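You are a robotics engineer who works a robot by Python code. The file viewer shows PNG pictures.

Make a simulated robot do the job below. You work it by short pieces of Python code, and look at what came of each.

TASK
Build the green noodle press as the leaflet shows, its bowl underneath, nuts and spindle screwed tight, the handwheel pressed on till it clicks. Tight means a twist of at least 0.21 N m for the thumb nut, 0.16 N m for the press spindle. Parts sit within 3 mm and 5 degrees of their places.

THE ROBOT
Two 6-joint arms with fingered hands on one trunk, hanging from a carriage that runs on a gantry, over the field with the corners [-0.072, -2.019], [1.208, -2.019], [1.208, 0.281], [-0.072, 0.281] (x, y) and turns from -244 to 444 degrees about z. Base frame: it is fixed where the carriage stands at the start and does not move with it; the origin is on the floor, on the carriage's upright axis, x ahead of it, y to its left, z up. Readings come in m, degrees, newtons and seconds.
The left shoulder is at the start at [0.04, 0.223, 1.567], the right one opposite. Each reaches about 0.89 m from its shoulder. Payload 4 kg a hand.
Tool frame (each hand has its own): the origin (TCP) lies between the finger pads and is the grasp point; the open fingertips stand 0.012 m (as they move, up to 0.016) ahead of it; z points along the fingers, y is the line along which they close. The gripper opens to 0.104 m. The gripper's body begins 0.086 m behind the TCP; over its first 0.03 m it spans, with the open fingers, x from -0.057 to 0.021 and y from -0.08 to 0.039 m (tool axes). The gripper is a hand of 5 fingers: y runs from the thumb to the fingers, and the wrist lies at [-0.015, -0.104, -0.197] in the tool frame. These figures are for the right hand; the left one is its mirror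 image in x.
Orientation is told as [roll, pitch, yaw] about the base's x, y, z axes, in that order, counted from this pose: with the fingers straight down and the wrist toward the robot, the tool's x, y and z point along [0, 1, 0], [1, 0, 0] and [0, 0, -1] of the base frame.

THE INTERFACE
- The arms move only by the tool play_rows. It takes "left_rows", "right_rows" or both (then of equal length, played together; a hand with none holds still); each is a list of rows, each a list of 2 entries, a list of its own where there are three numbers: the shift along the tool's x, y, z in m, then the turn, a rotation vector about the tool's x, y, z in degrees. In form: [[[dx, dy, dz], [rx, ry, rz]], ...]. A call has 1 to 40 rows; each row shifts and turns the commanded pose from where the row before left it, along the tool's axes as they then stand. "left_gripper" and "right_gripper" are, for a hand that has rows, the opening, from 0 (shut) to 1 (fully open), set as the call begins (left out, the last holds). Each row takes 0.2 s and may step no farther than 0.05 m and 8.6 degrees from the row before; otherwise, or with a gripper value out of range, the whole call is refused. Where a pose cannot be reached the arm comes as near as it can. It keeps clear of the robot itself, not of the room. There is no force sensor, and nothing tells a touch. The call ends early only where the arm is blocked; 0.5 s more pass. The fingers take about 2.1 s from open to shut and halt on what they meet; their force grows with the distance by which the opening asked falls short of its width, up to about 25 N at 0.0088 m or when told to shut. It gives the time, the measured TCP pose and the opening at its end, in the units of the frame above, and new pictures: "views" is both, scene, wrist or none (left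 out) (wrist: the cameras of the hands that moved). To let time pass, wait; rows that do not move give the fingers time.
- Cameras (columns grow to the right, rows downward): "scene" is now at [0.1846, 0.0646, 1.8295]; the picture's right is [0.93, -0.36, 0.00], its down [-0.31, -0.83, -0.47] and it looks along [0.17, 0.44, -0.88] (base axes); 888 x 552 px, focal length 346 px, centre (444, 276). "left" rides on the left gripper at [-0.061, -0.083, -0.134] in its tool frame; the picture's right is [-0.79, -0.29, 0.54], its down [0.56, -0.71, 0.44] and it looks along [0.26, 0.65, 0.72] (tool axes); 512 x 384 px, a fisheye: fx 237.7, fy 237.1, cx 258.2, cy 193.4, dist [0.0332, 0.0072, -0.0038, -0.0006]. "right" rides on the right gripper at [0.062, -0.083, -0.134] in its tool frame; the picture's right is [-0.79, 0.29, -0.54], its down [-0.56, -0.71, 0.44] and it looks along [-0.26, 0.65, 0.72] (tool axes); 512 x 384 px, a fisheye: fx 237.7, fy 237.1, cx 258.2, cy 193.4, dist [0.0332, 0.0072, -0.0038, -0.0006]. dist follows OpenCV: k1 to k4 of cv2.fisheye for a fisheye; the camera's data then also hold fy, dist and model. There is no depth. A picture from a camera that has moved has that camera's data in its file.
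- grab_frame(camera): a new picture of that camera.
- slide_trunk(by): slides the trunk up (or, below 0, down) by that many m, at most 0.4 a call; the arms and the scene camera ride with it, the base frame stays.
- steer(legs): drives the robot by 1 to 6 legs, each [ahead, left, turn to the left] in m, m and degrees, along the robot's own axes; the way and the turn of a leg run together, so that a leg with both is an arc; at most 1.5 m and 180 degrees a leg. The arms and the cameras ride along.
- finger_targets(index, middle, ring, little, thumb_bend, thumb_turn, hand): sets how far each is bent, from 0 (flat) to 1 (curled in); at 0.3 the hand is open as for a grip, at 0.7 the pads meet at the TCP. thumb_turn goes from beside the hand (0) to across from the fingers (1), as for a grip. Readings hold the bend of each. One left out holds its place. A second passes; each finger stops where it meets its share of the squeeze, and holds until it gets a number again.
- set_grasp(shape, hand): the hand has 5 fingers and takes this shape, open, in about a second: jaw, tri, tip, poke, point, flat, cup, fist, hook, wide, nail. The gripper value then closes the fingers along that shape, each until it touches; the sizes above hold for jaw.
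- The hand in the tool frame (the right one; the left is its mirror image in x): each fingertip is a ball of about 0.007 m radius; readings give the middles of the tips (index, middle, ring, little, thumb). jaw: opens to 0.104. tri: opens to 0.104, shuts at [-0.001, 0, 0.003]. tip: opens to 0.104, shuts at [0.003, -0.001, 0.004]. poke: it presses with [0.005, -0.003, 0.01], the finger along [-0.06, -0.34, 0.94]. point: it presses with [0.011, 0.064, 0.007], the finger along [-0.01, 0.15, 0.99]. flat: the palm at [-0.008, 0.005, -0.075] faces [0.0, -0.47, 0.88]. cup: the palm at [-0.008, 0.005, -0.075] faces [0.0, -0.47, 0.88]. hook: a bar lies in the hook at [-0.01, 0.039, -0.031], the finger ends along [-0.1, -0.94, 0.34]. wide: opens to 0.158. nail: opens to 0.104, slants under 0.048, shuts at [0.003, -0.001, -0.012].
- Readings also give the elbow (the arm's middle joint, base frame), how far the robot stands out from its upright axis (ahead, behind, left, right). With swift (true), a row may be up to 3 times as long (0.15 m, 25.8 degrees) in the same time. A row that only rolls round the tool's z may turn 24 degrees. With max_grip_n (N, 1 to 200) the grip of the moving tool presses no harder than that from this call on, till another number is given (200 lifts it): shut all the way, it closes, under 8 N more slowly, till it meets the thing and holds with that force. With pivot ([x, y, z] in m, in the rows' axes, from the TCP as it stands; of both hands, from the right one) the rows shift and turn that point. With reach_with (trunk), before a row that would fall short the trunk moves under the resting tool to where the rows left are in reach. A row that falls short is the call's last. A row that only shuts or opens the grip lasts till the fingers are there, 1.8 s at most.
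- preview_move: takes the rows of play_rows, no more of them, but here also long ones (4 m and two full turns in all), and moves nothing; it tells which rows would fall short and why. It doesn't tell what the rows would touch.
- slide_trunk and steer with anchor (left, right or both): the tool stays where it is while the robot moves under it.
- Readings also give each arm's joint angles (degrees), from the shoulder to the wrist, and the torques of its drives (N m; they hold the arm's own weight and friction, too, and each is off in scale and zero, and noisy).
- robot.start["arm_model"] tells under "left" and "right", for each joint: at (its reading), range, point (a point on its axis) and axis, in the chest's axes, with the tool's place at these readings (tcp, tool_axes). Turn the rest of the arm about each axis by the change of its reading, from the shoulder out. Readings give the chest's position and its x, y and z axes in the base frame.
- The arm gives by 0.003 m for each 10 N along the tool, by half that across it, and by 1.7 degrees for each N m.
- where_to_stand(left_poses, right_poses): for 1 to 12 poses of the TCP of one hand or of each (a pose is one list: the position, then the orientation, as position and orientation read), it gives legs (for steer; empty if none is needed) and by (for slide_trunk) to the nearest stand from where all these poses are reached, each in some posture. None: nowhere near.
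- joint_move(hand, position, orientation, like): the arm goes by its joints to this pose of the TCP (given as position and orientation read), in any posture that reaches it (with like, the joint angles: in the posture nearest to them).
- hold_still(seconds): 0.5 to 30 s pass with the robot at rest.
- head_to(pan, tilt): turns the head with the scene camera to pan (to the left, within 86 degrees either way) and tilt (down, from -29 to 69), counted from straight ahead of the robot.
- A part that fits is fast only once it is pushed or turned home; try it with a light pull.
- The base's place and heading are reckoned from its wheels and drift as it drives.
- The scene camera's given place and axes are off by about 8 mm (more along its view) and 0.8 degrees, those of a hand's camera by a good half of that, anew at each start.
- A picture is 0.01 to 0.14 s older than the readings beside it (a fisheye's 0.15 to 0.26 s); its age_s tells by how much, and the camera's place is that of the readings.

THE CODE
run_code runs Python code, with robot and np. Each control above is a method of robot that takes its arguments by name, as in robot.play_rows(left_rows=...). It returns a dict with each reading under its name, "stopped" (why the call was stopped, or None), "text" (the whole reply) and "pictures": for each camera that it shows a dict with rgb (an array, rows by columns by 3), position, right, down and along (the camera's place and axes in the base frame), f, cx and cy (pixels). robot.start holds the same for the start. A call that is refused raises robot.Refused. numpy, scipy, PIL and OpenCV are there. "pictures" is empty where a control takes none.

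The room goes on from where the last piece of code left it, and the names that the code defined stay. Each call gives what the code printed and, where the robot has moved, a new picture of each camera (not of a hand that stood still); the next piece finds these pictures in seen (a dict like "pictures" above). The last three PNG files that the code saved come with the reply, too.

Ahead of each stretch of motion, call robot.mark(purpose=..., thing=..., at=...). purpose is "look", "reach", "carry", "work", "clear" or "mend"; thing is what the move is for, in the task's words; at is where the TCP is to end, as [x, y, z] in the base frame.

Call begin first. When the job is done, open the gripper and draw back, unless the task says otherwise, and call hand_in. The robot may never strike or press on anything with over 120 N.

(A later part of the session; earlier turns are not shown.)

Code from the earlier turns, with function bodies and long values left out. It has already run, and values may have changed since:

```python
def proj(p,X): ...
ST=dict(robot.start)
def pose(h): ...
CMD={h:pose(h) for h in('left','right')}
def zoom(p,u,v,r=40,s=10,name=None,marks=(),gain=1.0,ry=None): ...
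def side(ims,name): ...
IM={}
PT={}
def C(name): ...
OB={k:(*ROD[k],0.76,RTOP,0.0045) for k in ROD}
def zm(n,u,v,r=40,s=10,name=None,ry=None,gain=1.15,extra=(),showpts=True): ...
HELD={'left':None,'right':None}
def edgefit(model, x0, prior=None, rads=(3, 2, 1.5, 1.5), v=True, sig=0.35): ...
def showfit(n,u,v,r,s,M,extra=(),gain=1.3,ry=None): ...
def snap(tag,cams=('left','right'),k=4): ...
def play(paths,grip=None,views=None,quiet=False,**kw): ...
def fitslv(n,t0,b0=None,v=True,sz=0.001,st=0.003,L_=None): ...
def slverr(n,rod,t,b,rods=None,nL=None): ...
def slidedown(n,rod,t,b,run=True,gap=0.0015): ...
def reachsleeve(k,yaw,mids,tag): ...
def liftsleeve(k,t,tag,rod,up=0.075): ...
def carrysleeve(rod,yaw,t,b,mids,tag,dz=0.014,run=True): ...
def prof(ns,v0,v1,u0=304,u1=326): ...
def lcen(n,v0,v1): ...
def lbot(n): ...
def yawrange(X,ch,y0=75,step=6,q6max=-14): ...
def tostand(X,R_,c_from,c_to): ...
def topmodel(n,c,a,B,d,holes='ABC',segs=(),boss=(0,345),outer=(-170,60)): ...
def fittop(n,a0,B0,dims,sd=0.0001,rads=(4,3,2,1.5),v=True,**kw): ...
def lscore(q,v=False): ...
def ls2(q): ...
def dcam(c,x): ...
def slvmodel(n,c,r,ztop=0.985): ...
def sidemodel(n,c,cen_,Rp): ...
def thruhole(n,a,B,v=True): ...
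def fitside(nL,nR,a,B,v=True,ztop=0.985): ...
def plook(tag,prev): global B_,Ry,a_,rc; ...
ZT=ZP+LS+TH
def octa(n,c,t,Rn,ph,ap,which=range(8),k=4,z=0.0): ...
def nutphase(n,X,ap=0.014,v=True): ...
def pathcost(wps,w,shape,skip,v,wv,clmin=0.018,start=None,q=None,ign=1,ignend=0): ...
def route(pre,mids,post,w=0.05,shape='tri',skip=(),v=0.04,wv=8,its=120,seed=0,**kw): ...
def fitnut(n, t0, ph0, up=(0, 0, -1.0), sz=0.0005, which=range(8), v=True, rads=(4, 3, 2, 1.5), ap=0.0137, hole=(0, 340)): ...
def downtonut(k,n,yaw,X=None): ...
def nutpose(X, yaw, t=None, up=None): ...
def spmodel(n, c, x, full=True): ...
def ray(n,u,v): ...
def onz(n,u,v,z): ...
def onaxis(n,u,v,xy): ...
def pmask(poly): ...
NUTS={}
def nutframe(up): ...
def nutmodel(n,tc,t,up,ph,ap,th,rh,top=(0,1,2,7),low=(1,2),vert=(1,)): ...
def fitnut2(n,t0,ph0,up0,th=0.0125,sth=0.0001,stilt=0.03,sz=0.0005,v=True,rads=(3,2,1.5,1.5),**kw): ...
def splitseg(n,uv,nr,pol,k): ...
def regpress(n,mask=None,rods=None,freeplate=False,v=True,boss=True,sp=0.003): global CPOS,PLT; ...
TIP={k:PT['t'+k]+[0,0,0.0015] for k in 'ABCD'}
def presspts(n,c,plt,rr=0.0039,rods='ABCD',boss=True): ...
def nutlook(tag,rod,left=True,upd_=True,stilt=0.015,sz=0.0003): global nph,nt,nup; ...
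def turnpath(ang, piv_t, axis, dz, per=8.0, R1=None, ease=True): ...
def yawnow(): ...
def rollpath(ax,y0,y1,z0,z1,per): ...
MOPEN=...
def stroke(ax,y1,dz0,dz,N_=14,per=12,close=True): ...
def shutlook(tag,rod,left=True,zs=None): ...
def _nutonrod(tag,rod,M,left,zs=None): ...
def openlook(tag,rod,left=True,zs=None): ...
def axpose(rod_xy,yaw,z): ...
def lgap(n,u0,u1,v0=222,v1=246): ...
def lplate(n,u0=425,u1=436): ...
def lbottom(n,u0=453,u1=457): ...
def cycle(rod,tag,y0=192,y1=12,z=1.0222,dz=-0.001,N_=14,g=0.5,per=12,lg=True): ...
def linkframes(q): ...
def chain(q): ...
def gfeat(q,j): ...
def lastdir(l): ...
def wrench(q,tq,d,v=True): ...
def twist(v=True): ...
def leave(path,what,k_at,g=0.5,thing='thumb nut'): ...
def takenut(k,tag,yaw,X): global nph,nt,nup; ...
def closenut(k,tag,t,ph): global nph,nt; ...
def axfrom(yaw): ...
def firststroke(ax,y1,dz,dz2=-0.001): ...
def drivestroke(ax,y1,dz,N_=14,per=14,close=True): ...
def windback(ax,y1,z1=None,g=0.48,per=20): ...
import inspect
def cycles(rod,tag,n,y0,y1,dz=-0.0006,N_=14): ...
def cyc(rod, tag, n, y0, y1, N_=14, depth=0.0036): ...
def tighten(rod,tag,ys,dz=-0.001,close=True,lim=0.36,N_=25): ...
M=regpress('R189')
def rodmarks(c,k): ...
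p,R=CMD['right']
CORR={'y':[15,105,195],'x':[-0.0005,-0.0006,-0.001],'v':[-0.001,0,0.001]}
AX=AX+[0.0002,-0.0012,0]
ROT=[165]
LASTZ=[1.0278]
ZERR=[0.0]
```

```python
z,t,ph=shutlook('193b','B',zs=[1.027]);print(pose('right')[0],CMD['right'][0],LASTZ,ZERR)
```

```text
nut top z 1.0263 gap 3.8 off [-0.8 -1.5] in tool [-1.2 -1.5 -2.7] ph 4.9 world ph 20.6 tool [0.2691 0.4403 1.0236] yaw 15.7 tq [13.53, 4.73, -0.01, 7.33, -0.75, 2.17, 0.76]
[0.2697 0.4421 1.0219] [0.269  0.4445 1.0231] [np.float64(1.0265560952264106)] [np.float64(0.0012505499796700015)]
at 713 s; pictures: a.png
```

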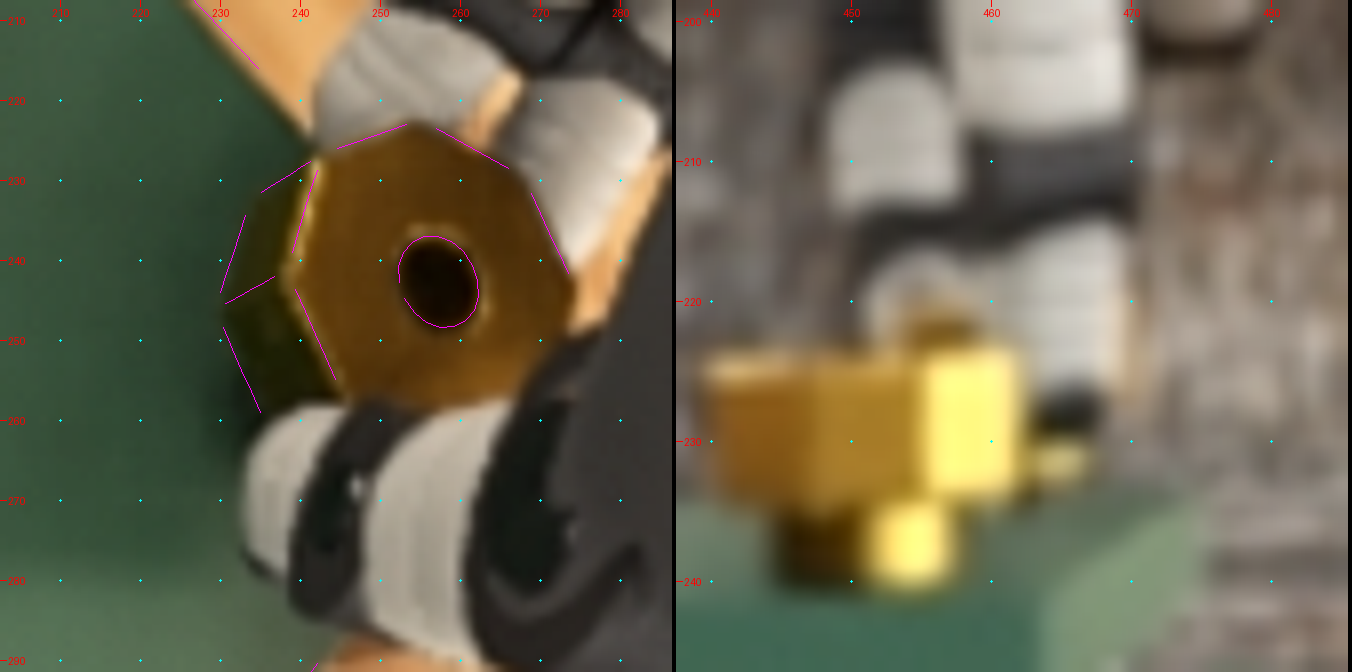

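```python
CORR['x'][0]=-0.002
def cyc2(n,y0,y1,N_=14,depth=0.004,pitch=0.00125,per=13):
    for i in range(n):
        windback(AX,y0,LASTZ[0]-depth-ZERR[0]);zp=pose('right')[0][2];ZERR[0]=0.5*ZERR[0]+0.5*(zp+0.001-CMD['right'][0][2])
        print('open at',pose('right')[0],'zerr %.1f'%(ZERR[0]*1e3),'turned so far',ROT[0])
        if zp+0.001>LASTZ[0]-0.001: print('too high');return
        d=pitch*(y0-y1)/360;m=drivestroke(AX,y1,-d,N_,per=per);LASTZ[0]-=d;ROT[0]+=y0-y1;print('   tips',ST['right_fingertips'][0],ST['right_fingertips'][1],ST['right_fingertips'][4],'z',pose('right')[0][2])
        if m>0.27: print('seated');return
LASTZ[0]=1.0266
cyc2(4,195,15)
z,t,ph=shutlook('194','B',zs=[LASTZ[0]]);print(LASTZ)
```

```text
open at [0.2657 0.4412 1.0213] zerr 1.1 turned so far 525
  stroke to 15 err [ 0.3 -1.6  1.3] w 0.0199 F [ 7. -4.  0.] twist 0.08 t 721.9
   tips [0.0072, 0.0166, 0.0036] [-0.0098, 0.0147, 0.0029] [-0.0002, -0.0204, 0.0031] z 1.022
open at [0.2671 0.44   1.0211] zerr 1.2 turned so far 705
  stroke to 15 err [ 0.5 -0.2  1.9] w 0.0172 F [ 6. -3.  0.] twist 0.08 t 730.2
   tips [0.007, 0.0149, 0.0049] [-0.0093, 0.0128, 0.0032] [-0.001, -0.0216, 0.0034] z 1.0221
open at [0.2667 0.4392 1.0227] zerr 2.3 turned so far 885
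  stroke to 15 err [1.3 0.1 1.6] w 0.0211 F [8. 0. 2.] twist 0.06 t 738.8
   tips [0.0068, 0.0139, 0.0031] [-0.0095, 0.0137, 0.0037] [-0.0022, -0.0222, 0.0027] z 1.0212
open at [0.2669 0.4406 1.0213] zerr 3.1 turned so far 1065
  stroke to 15 err [-0.1  1.4  2.2] w 0.0191 F [ 5. -1.  1.] twist 0.18 t 747.2
   tips [0.0064, 0.0136, 0.0044] [-0.0098, 0.0139, 0.0036] [-0.0005, -0.022, 0.0037] z 1.02
nut top z 1.0248 gap 2.3 off [-0.2  0. ] in tool [-2.2 -3.  -3.8] ph -18.8 world ph 41.4 tool [0.271  0.4432 1.0211] yaw 15.2 tq [12.03, 5.65, -0.61, 7.29, -0.86, 1.13, 0.63]
[1.0240999999999996]
at 747 s; pictures: scene, a.png
```

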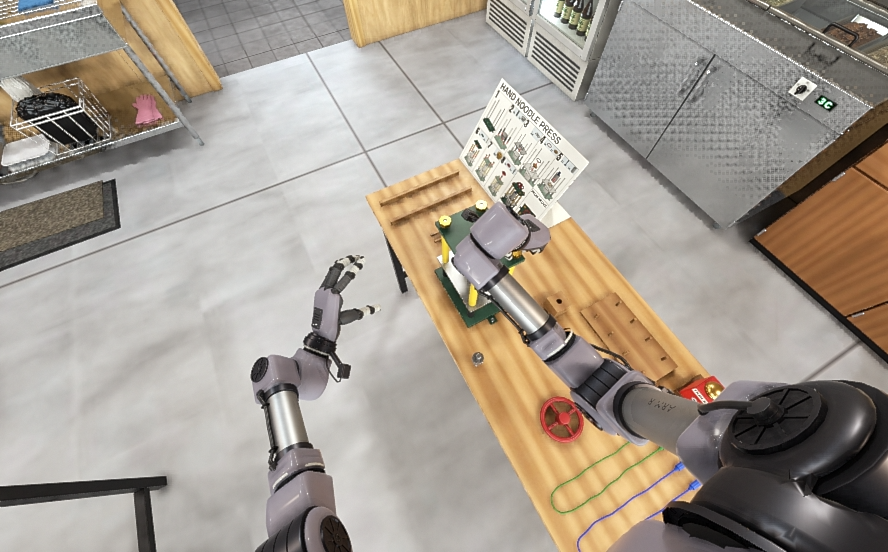

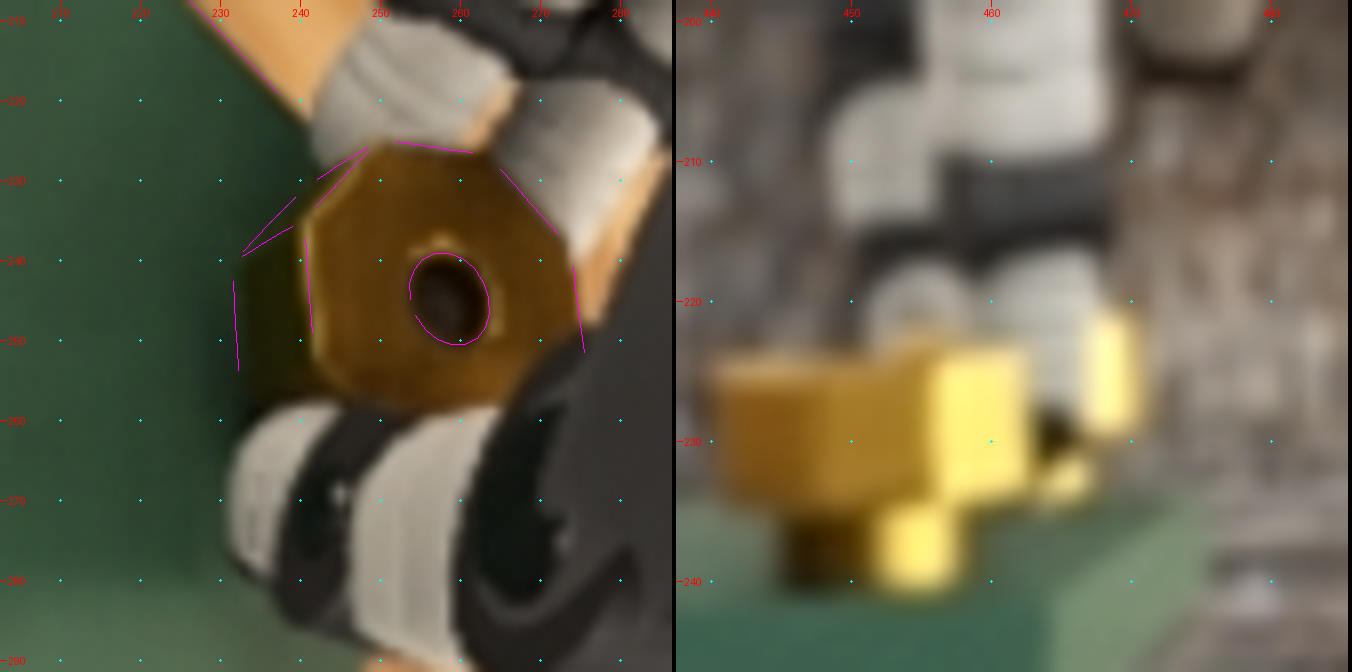

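```python
LASTZ[0]=1.0245;ZERR[0]=0.0035
cyc2(1,195,15)
z,t,ph=shutlook('195','B',zs=[LASTZ[0]]);print(LASTZ)
```

```text
open at [0.2665 0.4404 1.0197] zerr 3.6 turned so far 1245
  stroke to 15 err [-0.1  0.7  2.2] w 0.0193 F [ 2. -2. -1.] twist 0.07 t 755.9
   tips [0.0066, 0.0139, 0.0027] [-0.0102, 0.0144, 0.0037] [-0.0003, -0.0207, 0.0028] z 1.0186
nut top z 1.0242 gap 1.7 off [-0.3  0.2] in tool [-1.9 -3.  -4.6] ph -11.6 world ph 3.3 tool [0.271  0.4431 1.0197] yaw 14.9 tq [11.55, 4.64, 0.3, 7.1, -1.26, 0.64, 0.44]
[1.0238749999999999]
at 756 s; pictures: scene, a.png
```

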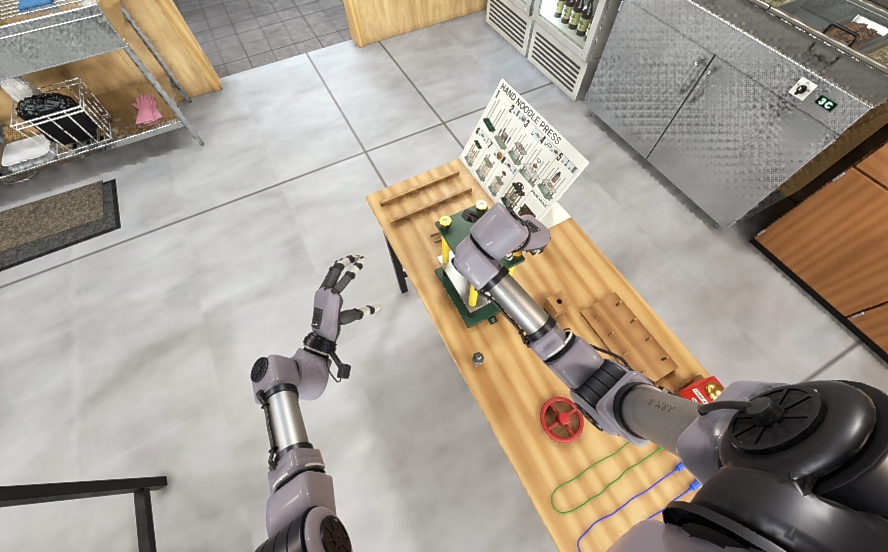

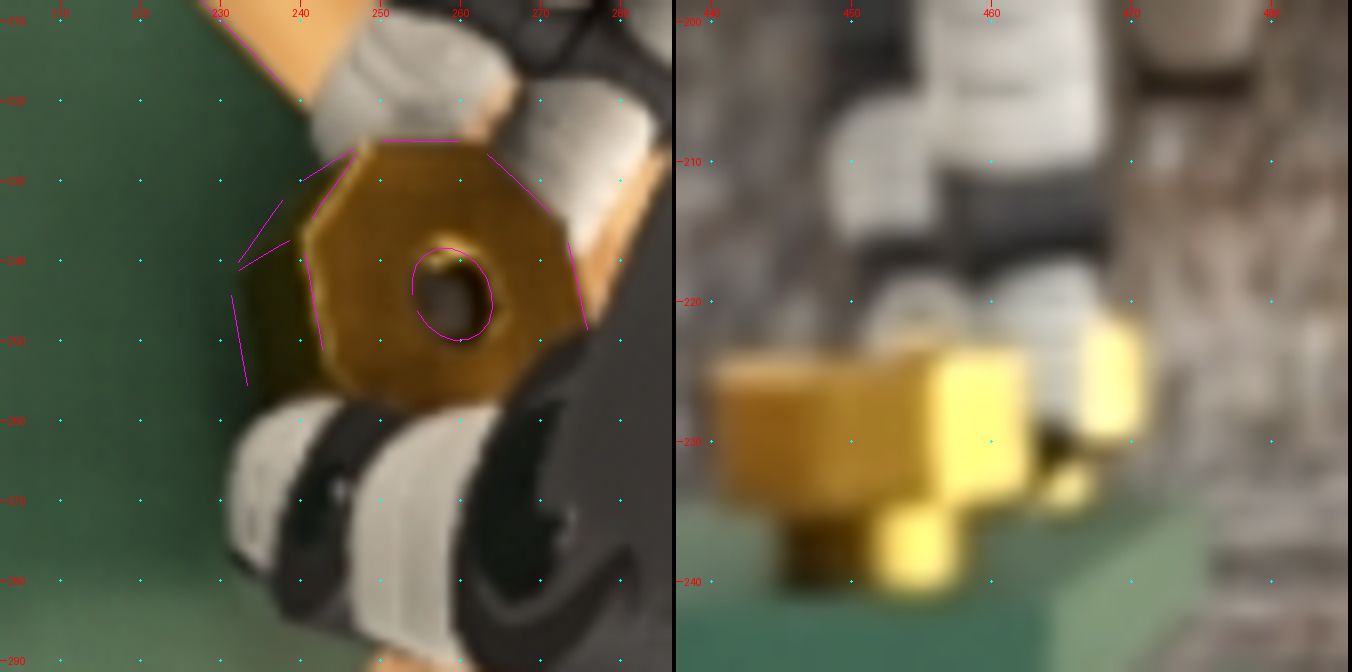

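```python
windback(AX,192,CMD['right'][0][2]-0.0003);print(pose('right')[0]);LASTZ[0]=1.0236
tighten('B','196',[122,92,64,38,15],dz=0,lim=0.38)
```

```text
[0.266  0.4398 1.0205]
shut: twist -0.12 [0.0, -0.0206, 0.0023]
yaw 122 turned 1495 F [-0.  3.  1.] twist 0.06 err [-1.6  2.5  3.8] tips [0.0067, 0.0148, 0.0031] [-0.01, 0.0139, 0.0046] [0.0, -0.0206, 0.0023] tq7 0.43
nut top z 1.0232 gap 0.7 off [0.1 0. ] in tool [-1.9 -2.2 -2.6] ph -8.8 world ph 22.8 tool [0.2662 0.4411 1.0205] yaw 121.6 tq [7.27, 13.25, -0.52, 5.12, -1.06, 1.42, 0.43]
yaw 92 turned 1525 F [ 0.  3. -1.] twist 0.04 err [-1.   0.8  4.5] tips [0.0067, 0.0148, 0.0031] [-0.0101, 0.0153, 0.0038] [-0.0011, -0.0208, 0.0022] tq7 0.42
nut top z 1.0230 gap 0.5 off [ 0. -0.] in tool [-2.5 -2.  -2.4] ph -4.7 world ph 42.3 tool [0.2663 0.4421 1.0206] yaw 92.0 tq [7.76, 11.11, -0.36, 6.53, -1.59, 1.29, 0.42]
yaw 64 turned 1553 F [-1.  2. -1.] twist 0.17 err [-0.5  0.8  3.9] tips [0.0069, 0.013, 0.0029] [-0.0101, 0.0153, 0.0038] [-0.0039, -0.0205, 0.0025] tq7 0.47
nut top z 1.0233 gap 0.8 off [ 0.  -0.4] in tool [-3.5 -2.5 -2.5] ph -11.4 world ph 7.7 tool [0.2668 0.4437 1.0209] yaw 64.1 tq [8.29, 9.44, -0.48, 6.92, -1.76, 0.62, 0.47]
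yaw 38 turned 1579 F [2. 0. 2.] twist 0.39 err [-2.2  2.8  2.9] tips [0.0069, 0.013, 0.0029] [-0.0101, 0.0153, 0.0038] [-0.0039, -0.0205, 0.0025] tq7 0.68
nut top z 1.0237 gap 1.2 off [-0.2 -0.2] in tool [-4.2 -3.  -3.6] ph 9.1 world ph 2.7 tool [0.2685 0.4452 1.02  ] yaw 38.5 tq [8.9, 5.76, -0.47, 6.33, -1.21, 0.45, 0.68]
tight
at 768 s; pictures: scene, right, a.png
```

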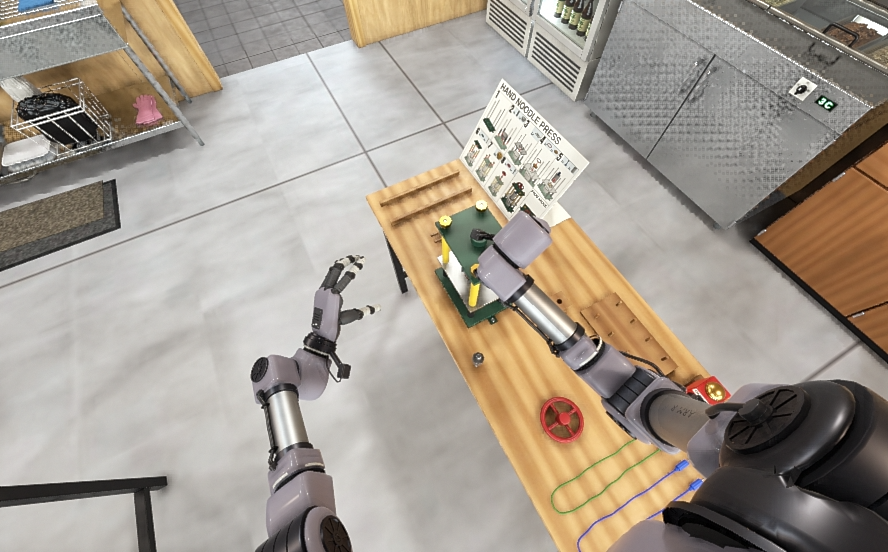

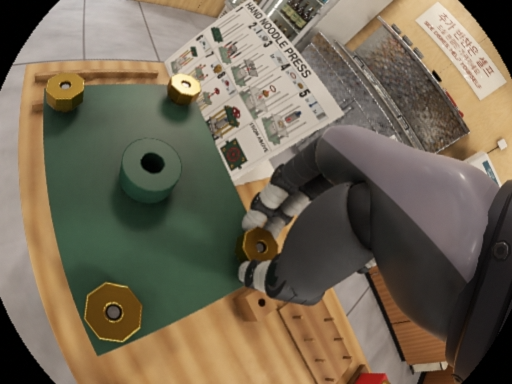

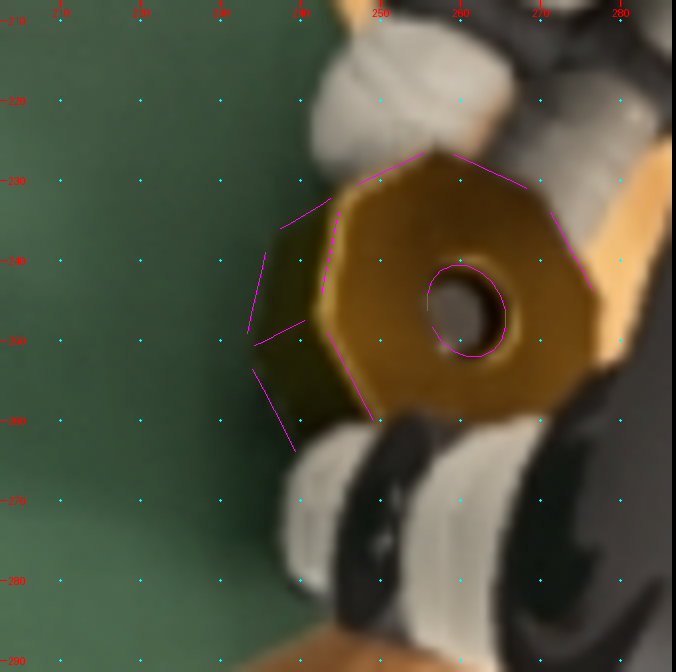

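```python
tighten('B','197',[26],close=False)
side([zoom(IM[n],256,245,30,7) for n in('R196_1','R196_2','R196_3','R197_0')],'b.png')
```

```text
yaw 26 turned 1591 F [ 6. -0.  1.] twist 0.52 err [-1.1 -0.5  3.7] tips [0.007, 0.0154, 0.0029] [-0.0104, 0.0142, 0.0026] [-0.0017, -0.0209, 0.0022] tq7 0.94
nut top z 1.0226 gap 0.1 off [-0.5 -1.4] in tool [-2.2 -1.2 -2.3] ph 12.1 world ph 39.5 tool [0.2684 0.4414 1.0203] yaw 27.4 tq [11.24, 4.75, 0.12, 6.98, -1.02, 1.2, 0.94]
tight
at 769 s; pictures: scene, right, a.png, b.png
```

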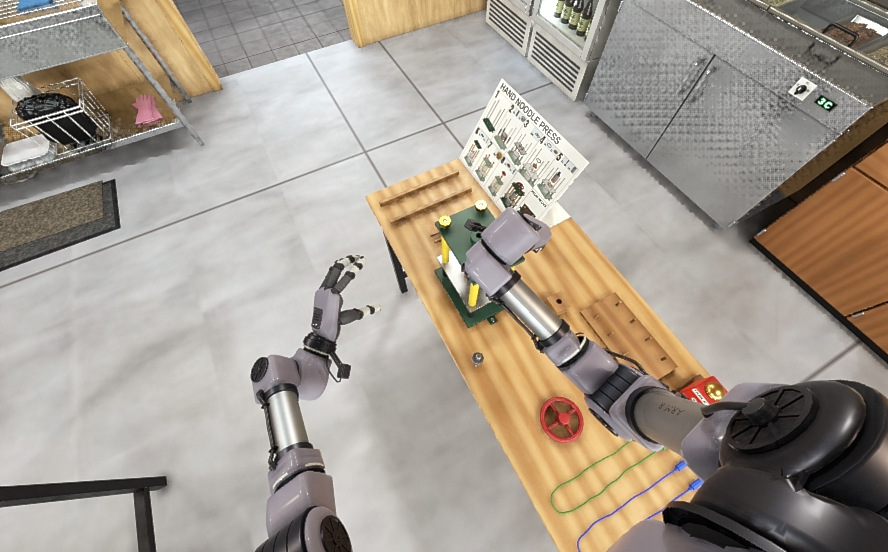

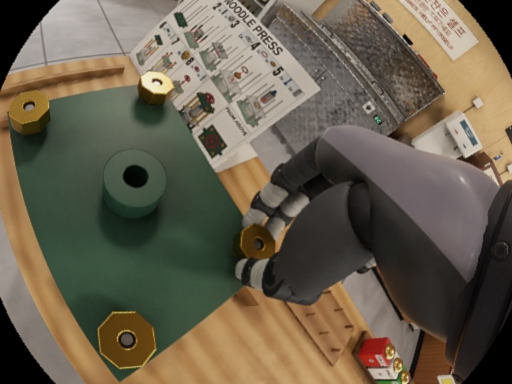

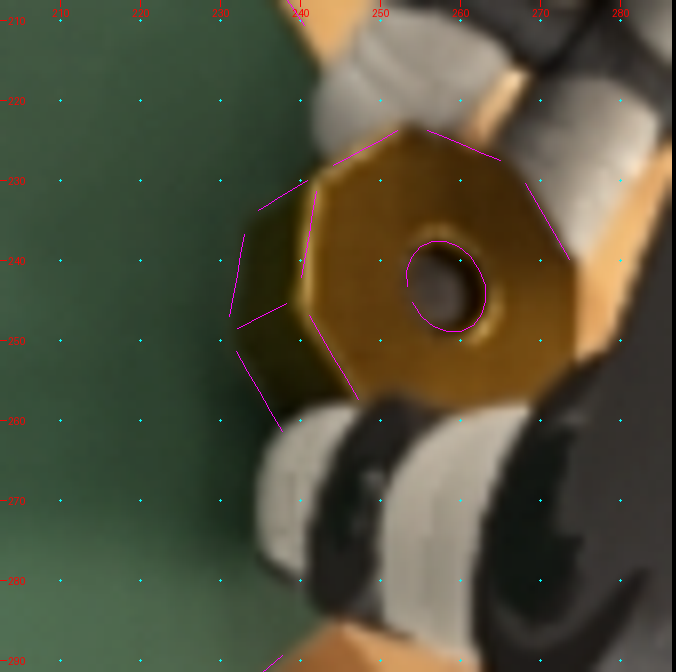

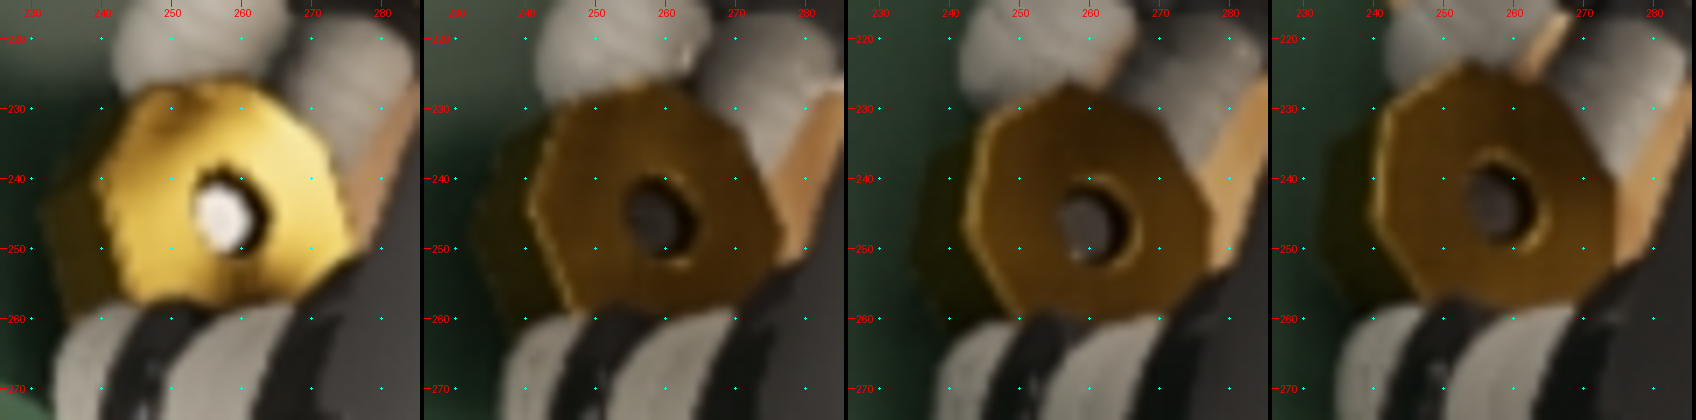

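```python
OB['nB']=(*TIP['B'][:2],ZT,1.024,0.0155);HELD['right']=None
W_=np.array([0.112,0.314,0.79]);L_=[]
for n in IM:
    try:
        c=C(n);d=np.linalg.norm(c['position']-W_);uv=proj(c,W_)
        if 15<uv[0]<IM[n]['rgb'].shape[1]-15 and 15<uv[1]<IM[n]['rgb'].shape[0]-15 and (W_-c['position'])@c['along']>0 and not (n[0]=='R' and MOPEN[int(uv[1]),int(uv[0])]<3): L_.append((round(float(d),3),n,uv.round(0),round(float(np.degrees(np.arcsin((c['position']-W_)[2]/d))))))
    except Exception as e: pass
L_.sort(key=lambda a:a[0]);print([(a[0],a[1],a[3]) for a in L_[:60]])
side([zm(n,*proj(C(n),W_),int(0.06*238/d),int(360/(0.12*238/d))+1) for d,n,_,_ in L_[:5]],'a.png')
zoom(IM['R197_0'],215,85,95,6,'b.png')
```

```text
[(0.187, 'R139', 32), (0.187, 'R140', 31), (0.214, 'R15', 43), (0.215, 'R138', 41), (0.237, 'R14', 49), (0.312, 'R124', 79), (0.334, 'R73', 34), (0.35, 'R72', 38), (0.352, 'R74', 38), (0.368, 'R157s', 80), (0.371, 'R156s', 80), (0.375, 'R144', 84), (0.377, 'R196_1', 74), (0.377, 'R196_2', 74), (0.382, 'R75', 44), (0.384, 'R192', 72), (0.386, 'R137', 69), (0.391, 'R136', 70), (0.391, 'R196_0', 68), (0.395, 'R134', 70), (0.396, 'R135', 70), (0.399, 'R153', 65), (0.399, 'R154', 65), (0.399, 'R155', 65), (0.399, 'R157', 65), (0.4, 'R150', 65), (0.401, 'R152', 65), (0.401, 'R153s', 64), (0.401, 'R154s', 64), (0.401, 'R156', 65), (0.402, 'R148', 65), (0.402, 'R155s', 64), (0.403, 'R151', 64), (0.403, 'R152s', 64), (0.403, 'R156t', 64), (0.404, 'R149', 64), (0.406, 'L81', 36), (0.406, 'L83', 36), (0.406, 'L85', 36), (0.406, 'L86', 36), (0.406, 'L87', 36), (0.406, 'L88', 36), (0.406, 'L89', 36), (0.407, 'L76', 36), (0.407, 'L77', 36), (0.407, 'L78', 36), (0.407, 'L79', 36), (0.407, 'L80', 36), (0.407, 'L82', 36), (0.407, 'L84', 36), (0.407, 'L90', 36), (0.407, 'R145',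 65), (0.408, 'R146', 65), (0.408, 'R147', 64), (0.409, 'R133', 71), (0.409, 'R143', 67), (0.413, 'R142', 67), (0.415, 'R132', 71), (0.417, 'R131', 71), (0.434, 'R31', 76)]
at 769 s; pictures: b.png
```

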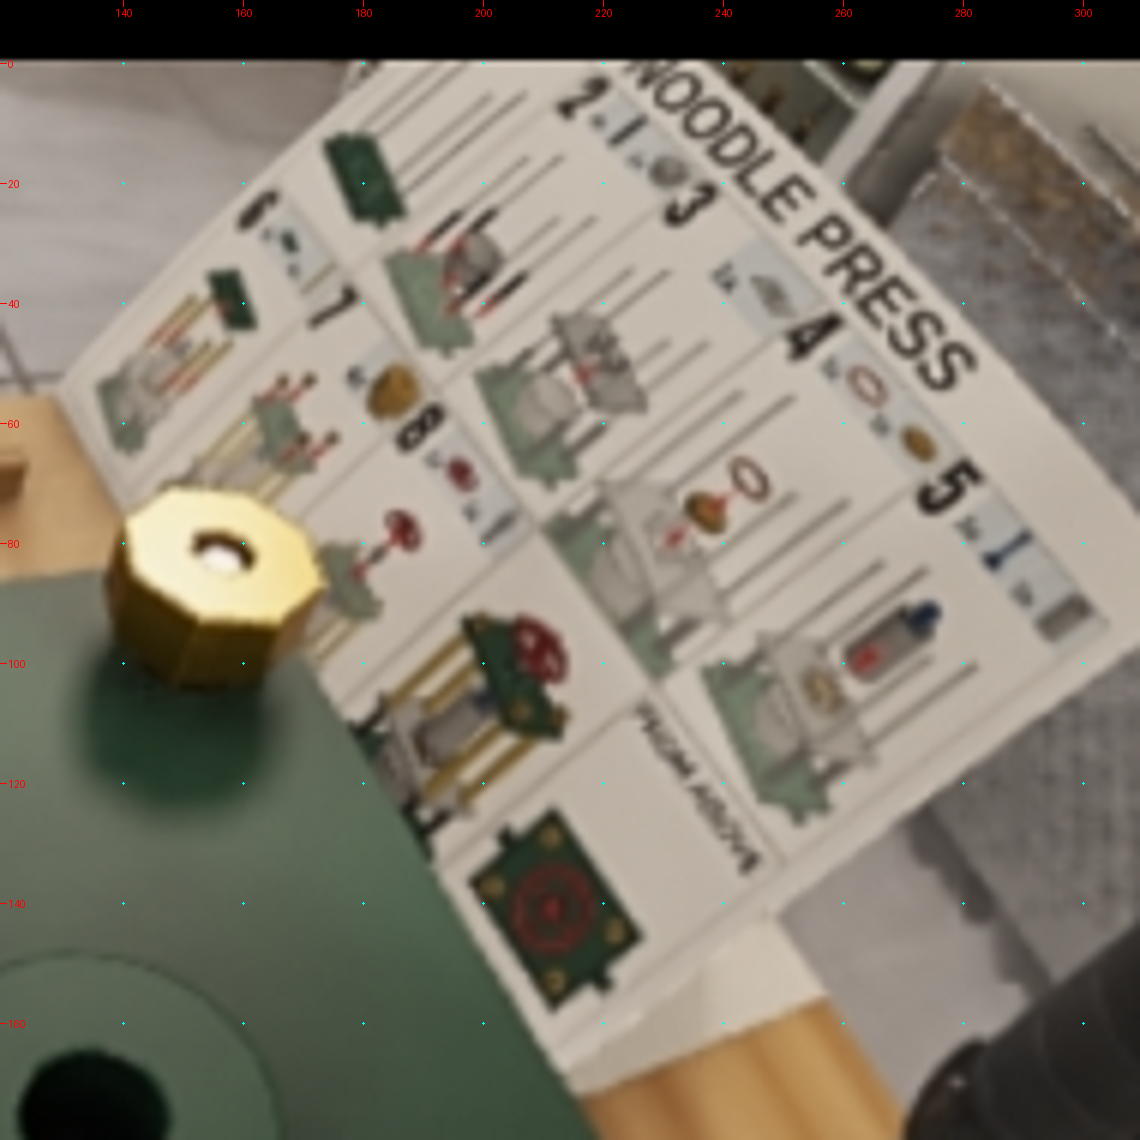

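```python
side([zm(n,*proj(C(n),W_),r,s,showpts=False) for n,r,s in(('R139',55,6),('R15',45,7),('R138',45,7))],'c.png')
side([zm(n,*proj(C(n),W_),r,s,showpts=False) for n,r,s in(('R124',24,11),('R157s',22,12),('R196_1',22,12))],'d.png')
```

```text
at 769 s; pictures: c.png, d.png
```

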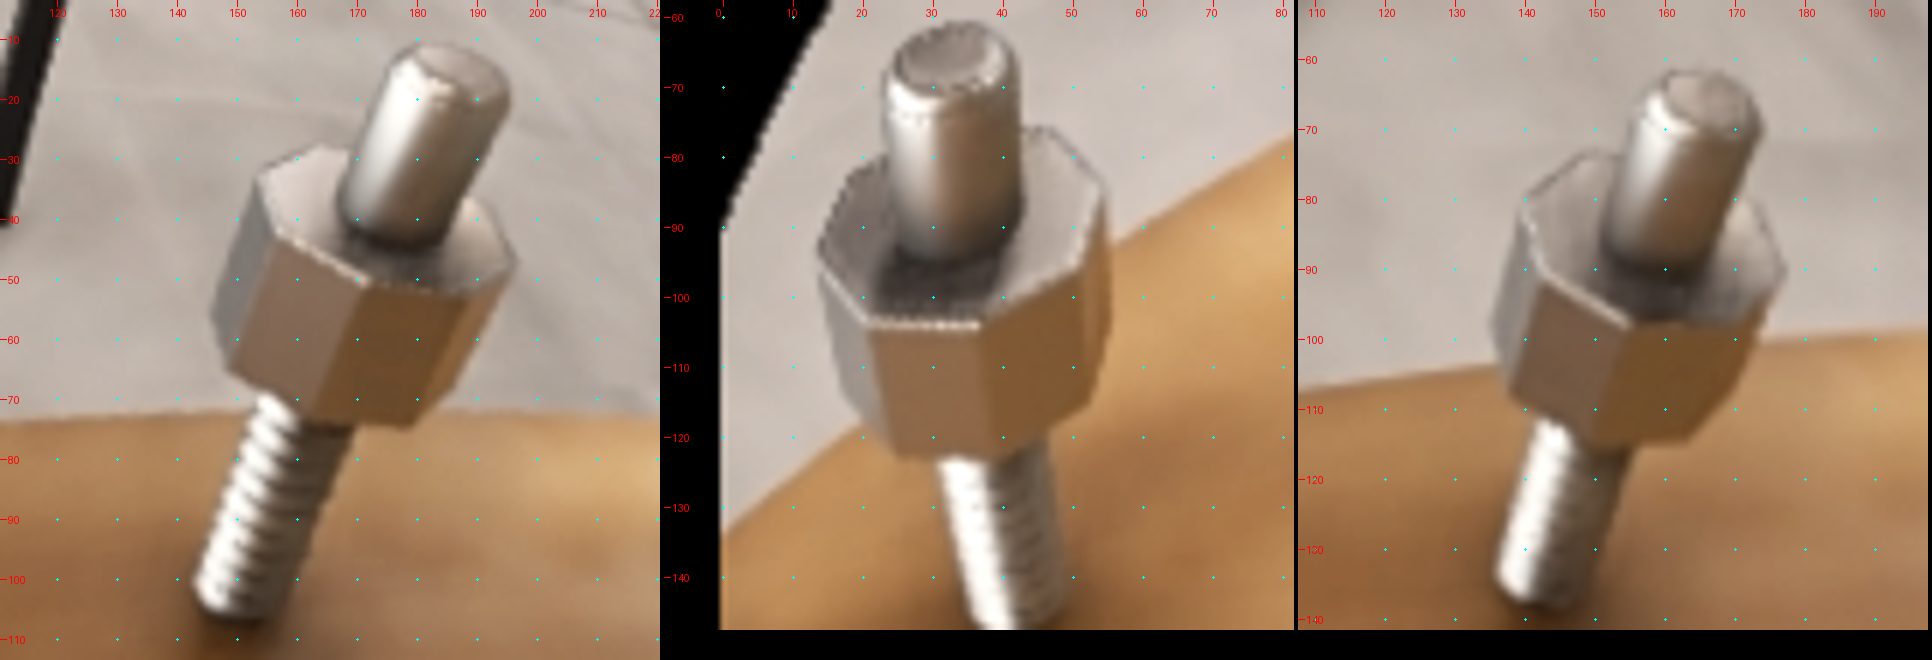

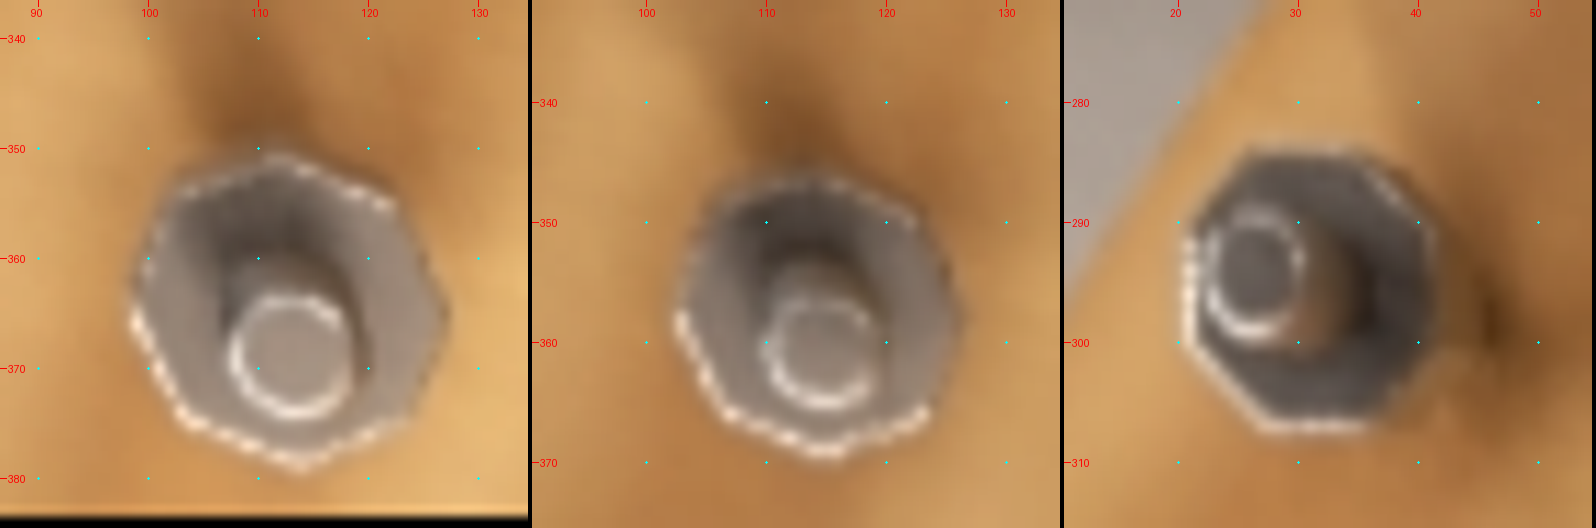

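```python
print(PT.get('sR'))
# corner clicks of the collar in R139
c=C('R139')
for nm,uv in dict(base=(150.5,102),pintop=(186,16),coltop=(175,40)).items(): print(nm,onaxis(c,uv,np.array([0.112,0.314,0.741])) if 0 else '')
pts={'R139':[(154,33),(156.5,42),(171.5,51),(188,52.5),(196.5,47)],'b':[(146,56),(148.5,65),(163,74),(179,75),(186,68)]}
from scipy.optimize import least_squares
def res(x):
    out=[];c=C('R139')
    for z,uvs in((x[3],pts['R139']),(x[2],pts['b'])):
        for i,uv in enumerate(uvs):
            a=x[5]+i*np.pi/4*x0s;out+=list(proj(c,np.r_[x[:2]+x[4]*np.array([np.cos(a),np.sin(a)]),z])-uv)
    out+=list(proj(c,np.r_[x[:2],0.741])-(150.3,101.5))
    return out
best=None
for x0s in(1,-1):
  for a0 in np.arange(0,6.28,0.7):
    s=least_squares(res,[0.112,0.314,0.78,0.80,0.016,a0],x_scale=[1e-3]*5+[0.1])
    if best is None or s.cost<best[0]: best=(s.cost,s.x,x0s)
print(best,np.degrees(best[1][5])%45)
```

```text
[0.218  0.3985 0.7474]
base 
pintop 
coltop 
(np.float64(2.1400998110987905), array([0.1081, 0.3169, 0.7847, 0.8048, 0.0162, 4.2192]), 1) 16.741773312113367
at 769 s; pictures: none, as the robot has not moved
```

```python
views=['R139','R138','R15']
def model(x):
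    M=[]
    for i,n in enumerate(views):
        xx=x[:9].copy();xx[:2]=xx[:2]+x[9+2*i:11+2*i];M+=spmodel(n,C(n),xx)
    return M
x0=np.r_[0.1081,0.3169,0.7847,0.8048,0.828,0.0058,0.0068,0.015,np.radians(16.74+22.5)/10,np.zeros(6)]
# per-view start offsets from the foot of the thread
for i,(n,uv) in enumerate((('R139',(150.3,101.5)),('R138',(141.8,133.5)),('R15',(42.5,144)))):
    X=onz(C(n),uv,0.741);print(n,X);x0[9+2*i:11+2*i]=X[:2]-x0[:2]
xs=edgefit(model,x0,prior=lambda y:y[9:]/0.003,rads=(3,2,1.5,1.5));M=model(xs)
side([showfit(n,*proj(C(n),W_),r,s,M) for n,r,s in(('R139',55,6),('R15',45,7),('R138',45,7))],'c.png');print(np.degrees(xs[8]*10)%45)
for n in('R124','R157s','R196_1'):
    c=C(n)
    def m2(y): return octa(n,c,np.r_[y[:2],xs[3]],np.eye(3),y[2]*10,y[3])
    X=onz(c,{'R124':(112.5,365),'R157s':(114.3,357.7),'R196_1':(31,295.5)}[n],xs[3])
    y=edgefit(m2,[*X[:2],xs[8],0.015],rads=(2,1.5,1.5));print(n,np.degrees(y[2]*10)%45)
```

```text
Traceback (most recent call last):
  File "code366", line 10, in <module>
    X=onz(C(n),uv,0.741);print(n,X);x0[9+2*i:11+2*i]=X[:2]-x0[:2]
TypeError: onz() missing 1 required positional argument: 'z'
at 769 s; pictures: none, as the robot has not moved
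```

```python
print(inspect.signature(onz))
for i,(n,uv) in enumerate((('R139',(150.3,101.5)),('R138',(141.8,133.5)),('R15',(42.5,144)))):
    X=onz(C(n),*uv,0.741);print(n,X);x0[9+2*i:11+2*i]=X[:2]-x0[:2]
xs=edgefit(model,x0,prior=lambda y:y[9:]/0.003,rads=(3,2,1.5,1.5));M=model(xs)
side([showfit(n,*proj(C(n),W_),r,s,M) for n,r,s in(('R139',55,6),('R15',45,7),('R138',45,7))],'c.png');print(np.degrees(xs[8]*10)%45)
for n in('R124','R157s','R196_1'):
    c=C(n)
    def m2(y): return octa(n,c,np.r_[y[:2],xs[3]],np.eye(3),y[2]*10,y[3])
    X=onz(c,*{'R124':(112.5,365),'R157s':(114.3,357.7),'R196_1':(31,295.5)}[n],xs[3])
    y=edgefit(m2,[*X[:2],xs[8],0.015],rads=(2,1.5,1.5));print(n,np.degrees(y[2]*10)%45)
```

```text
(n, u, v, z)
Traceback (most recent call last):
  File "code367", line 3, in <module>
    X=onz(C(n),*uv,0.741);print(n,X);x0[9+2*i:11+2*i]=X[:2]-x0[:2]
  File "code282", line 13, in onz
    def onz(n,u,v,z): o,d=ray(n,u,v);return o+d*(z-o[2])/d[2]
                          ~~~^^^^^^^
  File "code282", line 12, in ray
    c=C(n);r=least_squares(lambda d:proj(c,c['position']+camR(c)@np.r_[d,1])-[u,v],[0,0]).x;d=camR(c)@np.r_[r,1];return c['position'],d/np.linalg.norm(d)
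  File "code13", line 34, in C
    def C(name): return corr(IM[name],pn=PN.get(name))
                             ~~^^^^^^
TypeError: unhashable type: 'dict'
at 769 s; pictures: none, as the robot has not moved
```

```python
for i,(n,uv) in enumerate((('R139',(150.3,101.5)),('R138',(141.8,133.5)),('R15',(42.5,144)))):
    X=onz(n,*uv,0.741);print(n,X);x0[9+2*i:11+2*i]=X[:2]-x0[:2]
xs=edgefit(model,x0,prior=lambda y:y[9:]/0.003,rads=(3,2,1.5,1.5));M=model(xs)
side([showfit(n,*proj(C(n),W_),r,s,M) for n,r,s in(('R139',55,6),('R15',45,7),('R138',45,7))],'c.png');print(np.degrees(xs[8]*10)%45)
for n in('R124','R157s','R196_1'):
    c=C(n)
    def m2(y): return octa(n,c,np.r_[y[:2],xs[3]],np.eye(3),y[2]*10,y[3])
    X=onz(n,*{'R124':(112.5,365),'R157s':(114.3,357.7),'R196_1':(31,295.5)}[n],xs[3])
    y=edgefit(m2,[*X[:2],xs[8],0.015],rads=(2,1.5,1.5));print(n,np.degrees(y[2]*10)%45)
```

```text
R139 [0.1078 0.3165 0.741 ]
R138 [0.1125 0.3131 0.741 ]
R15 [0.1131 0.3127 0.741 ]
fit mm [110.28 315.53 783.77 804.29 823.38   6.81   6.58  15.03  68.46  -2.73   2.06   1.69  -0.89   1.03  -1.2 ] sd [1.74 1.73 0.18 0.14 0.15 0.05 0.05 0.05 1.24 1.73 1.73 1.73 1.73 1.73 1.73] rms 0.96
39.2239737023679
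fit mm [113.5  313.22  68.4   15.44] sd [0.13 0.12 2.62 0.09] rms 0.68
R124 39.18977120450873
fit mm [113.13 311.71  67.93  14.95] sd [0.18 0.16 3.58 0.12] rms 0.87
R157s 38.92232880458417
fit mm [113.31 312.54  65.22  13.75] sd [0.15 0.14 3.36 0.1 ] rms 0.78
R196_1 37.36814022509419
at 769 s; pictures: c.png
```

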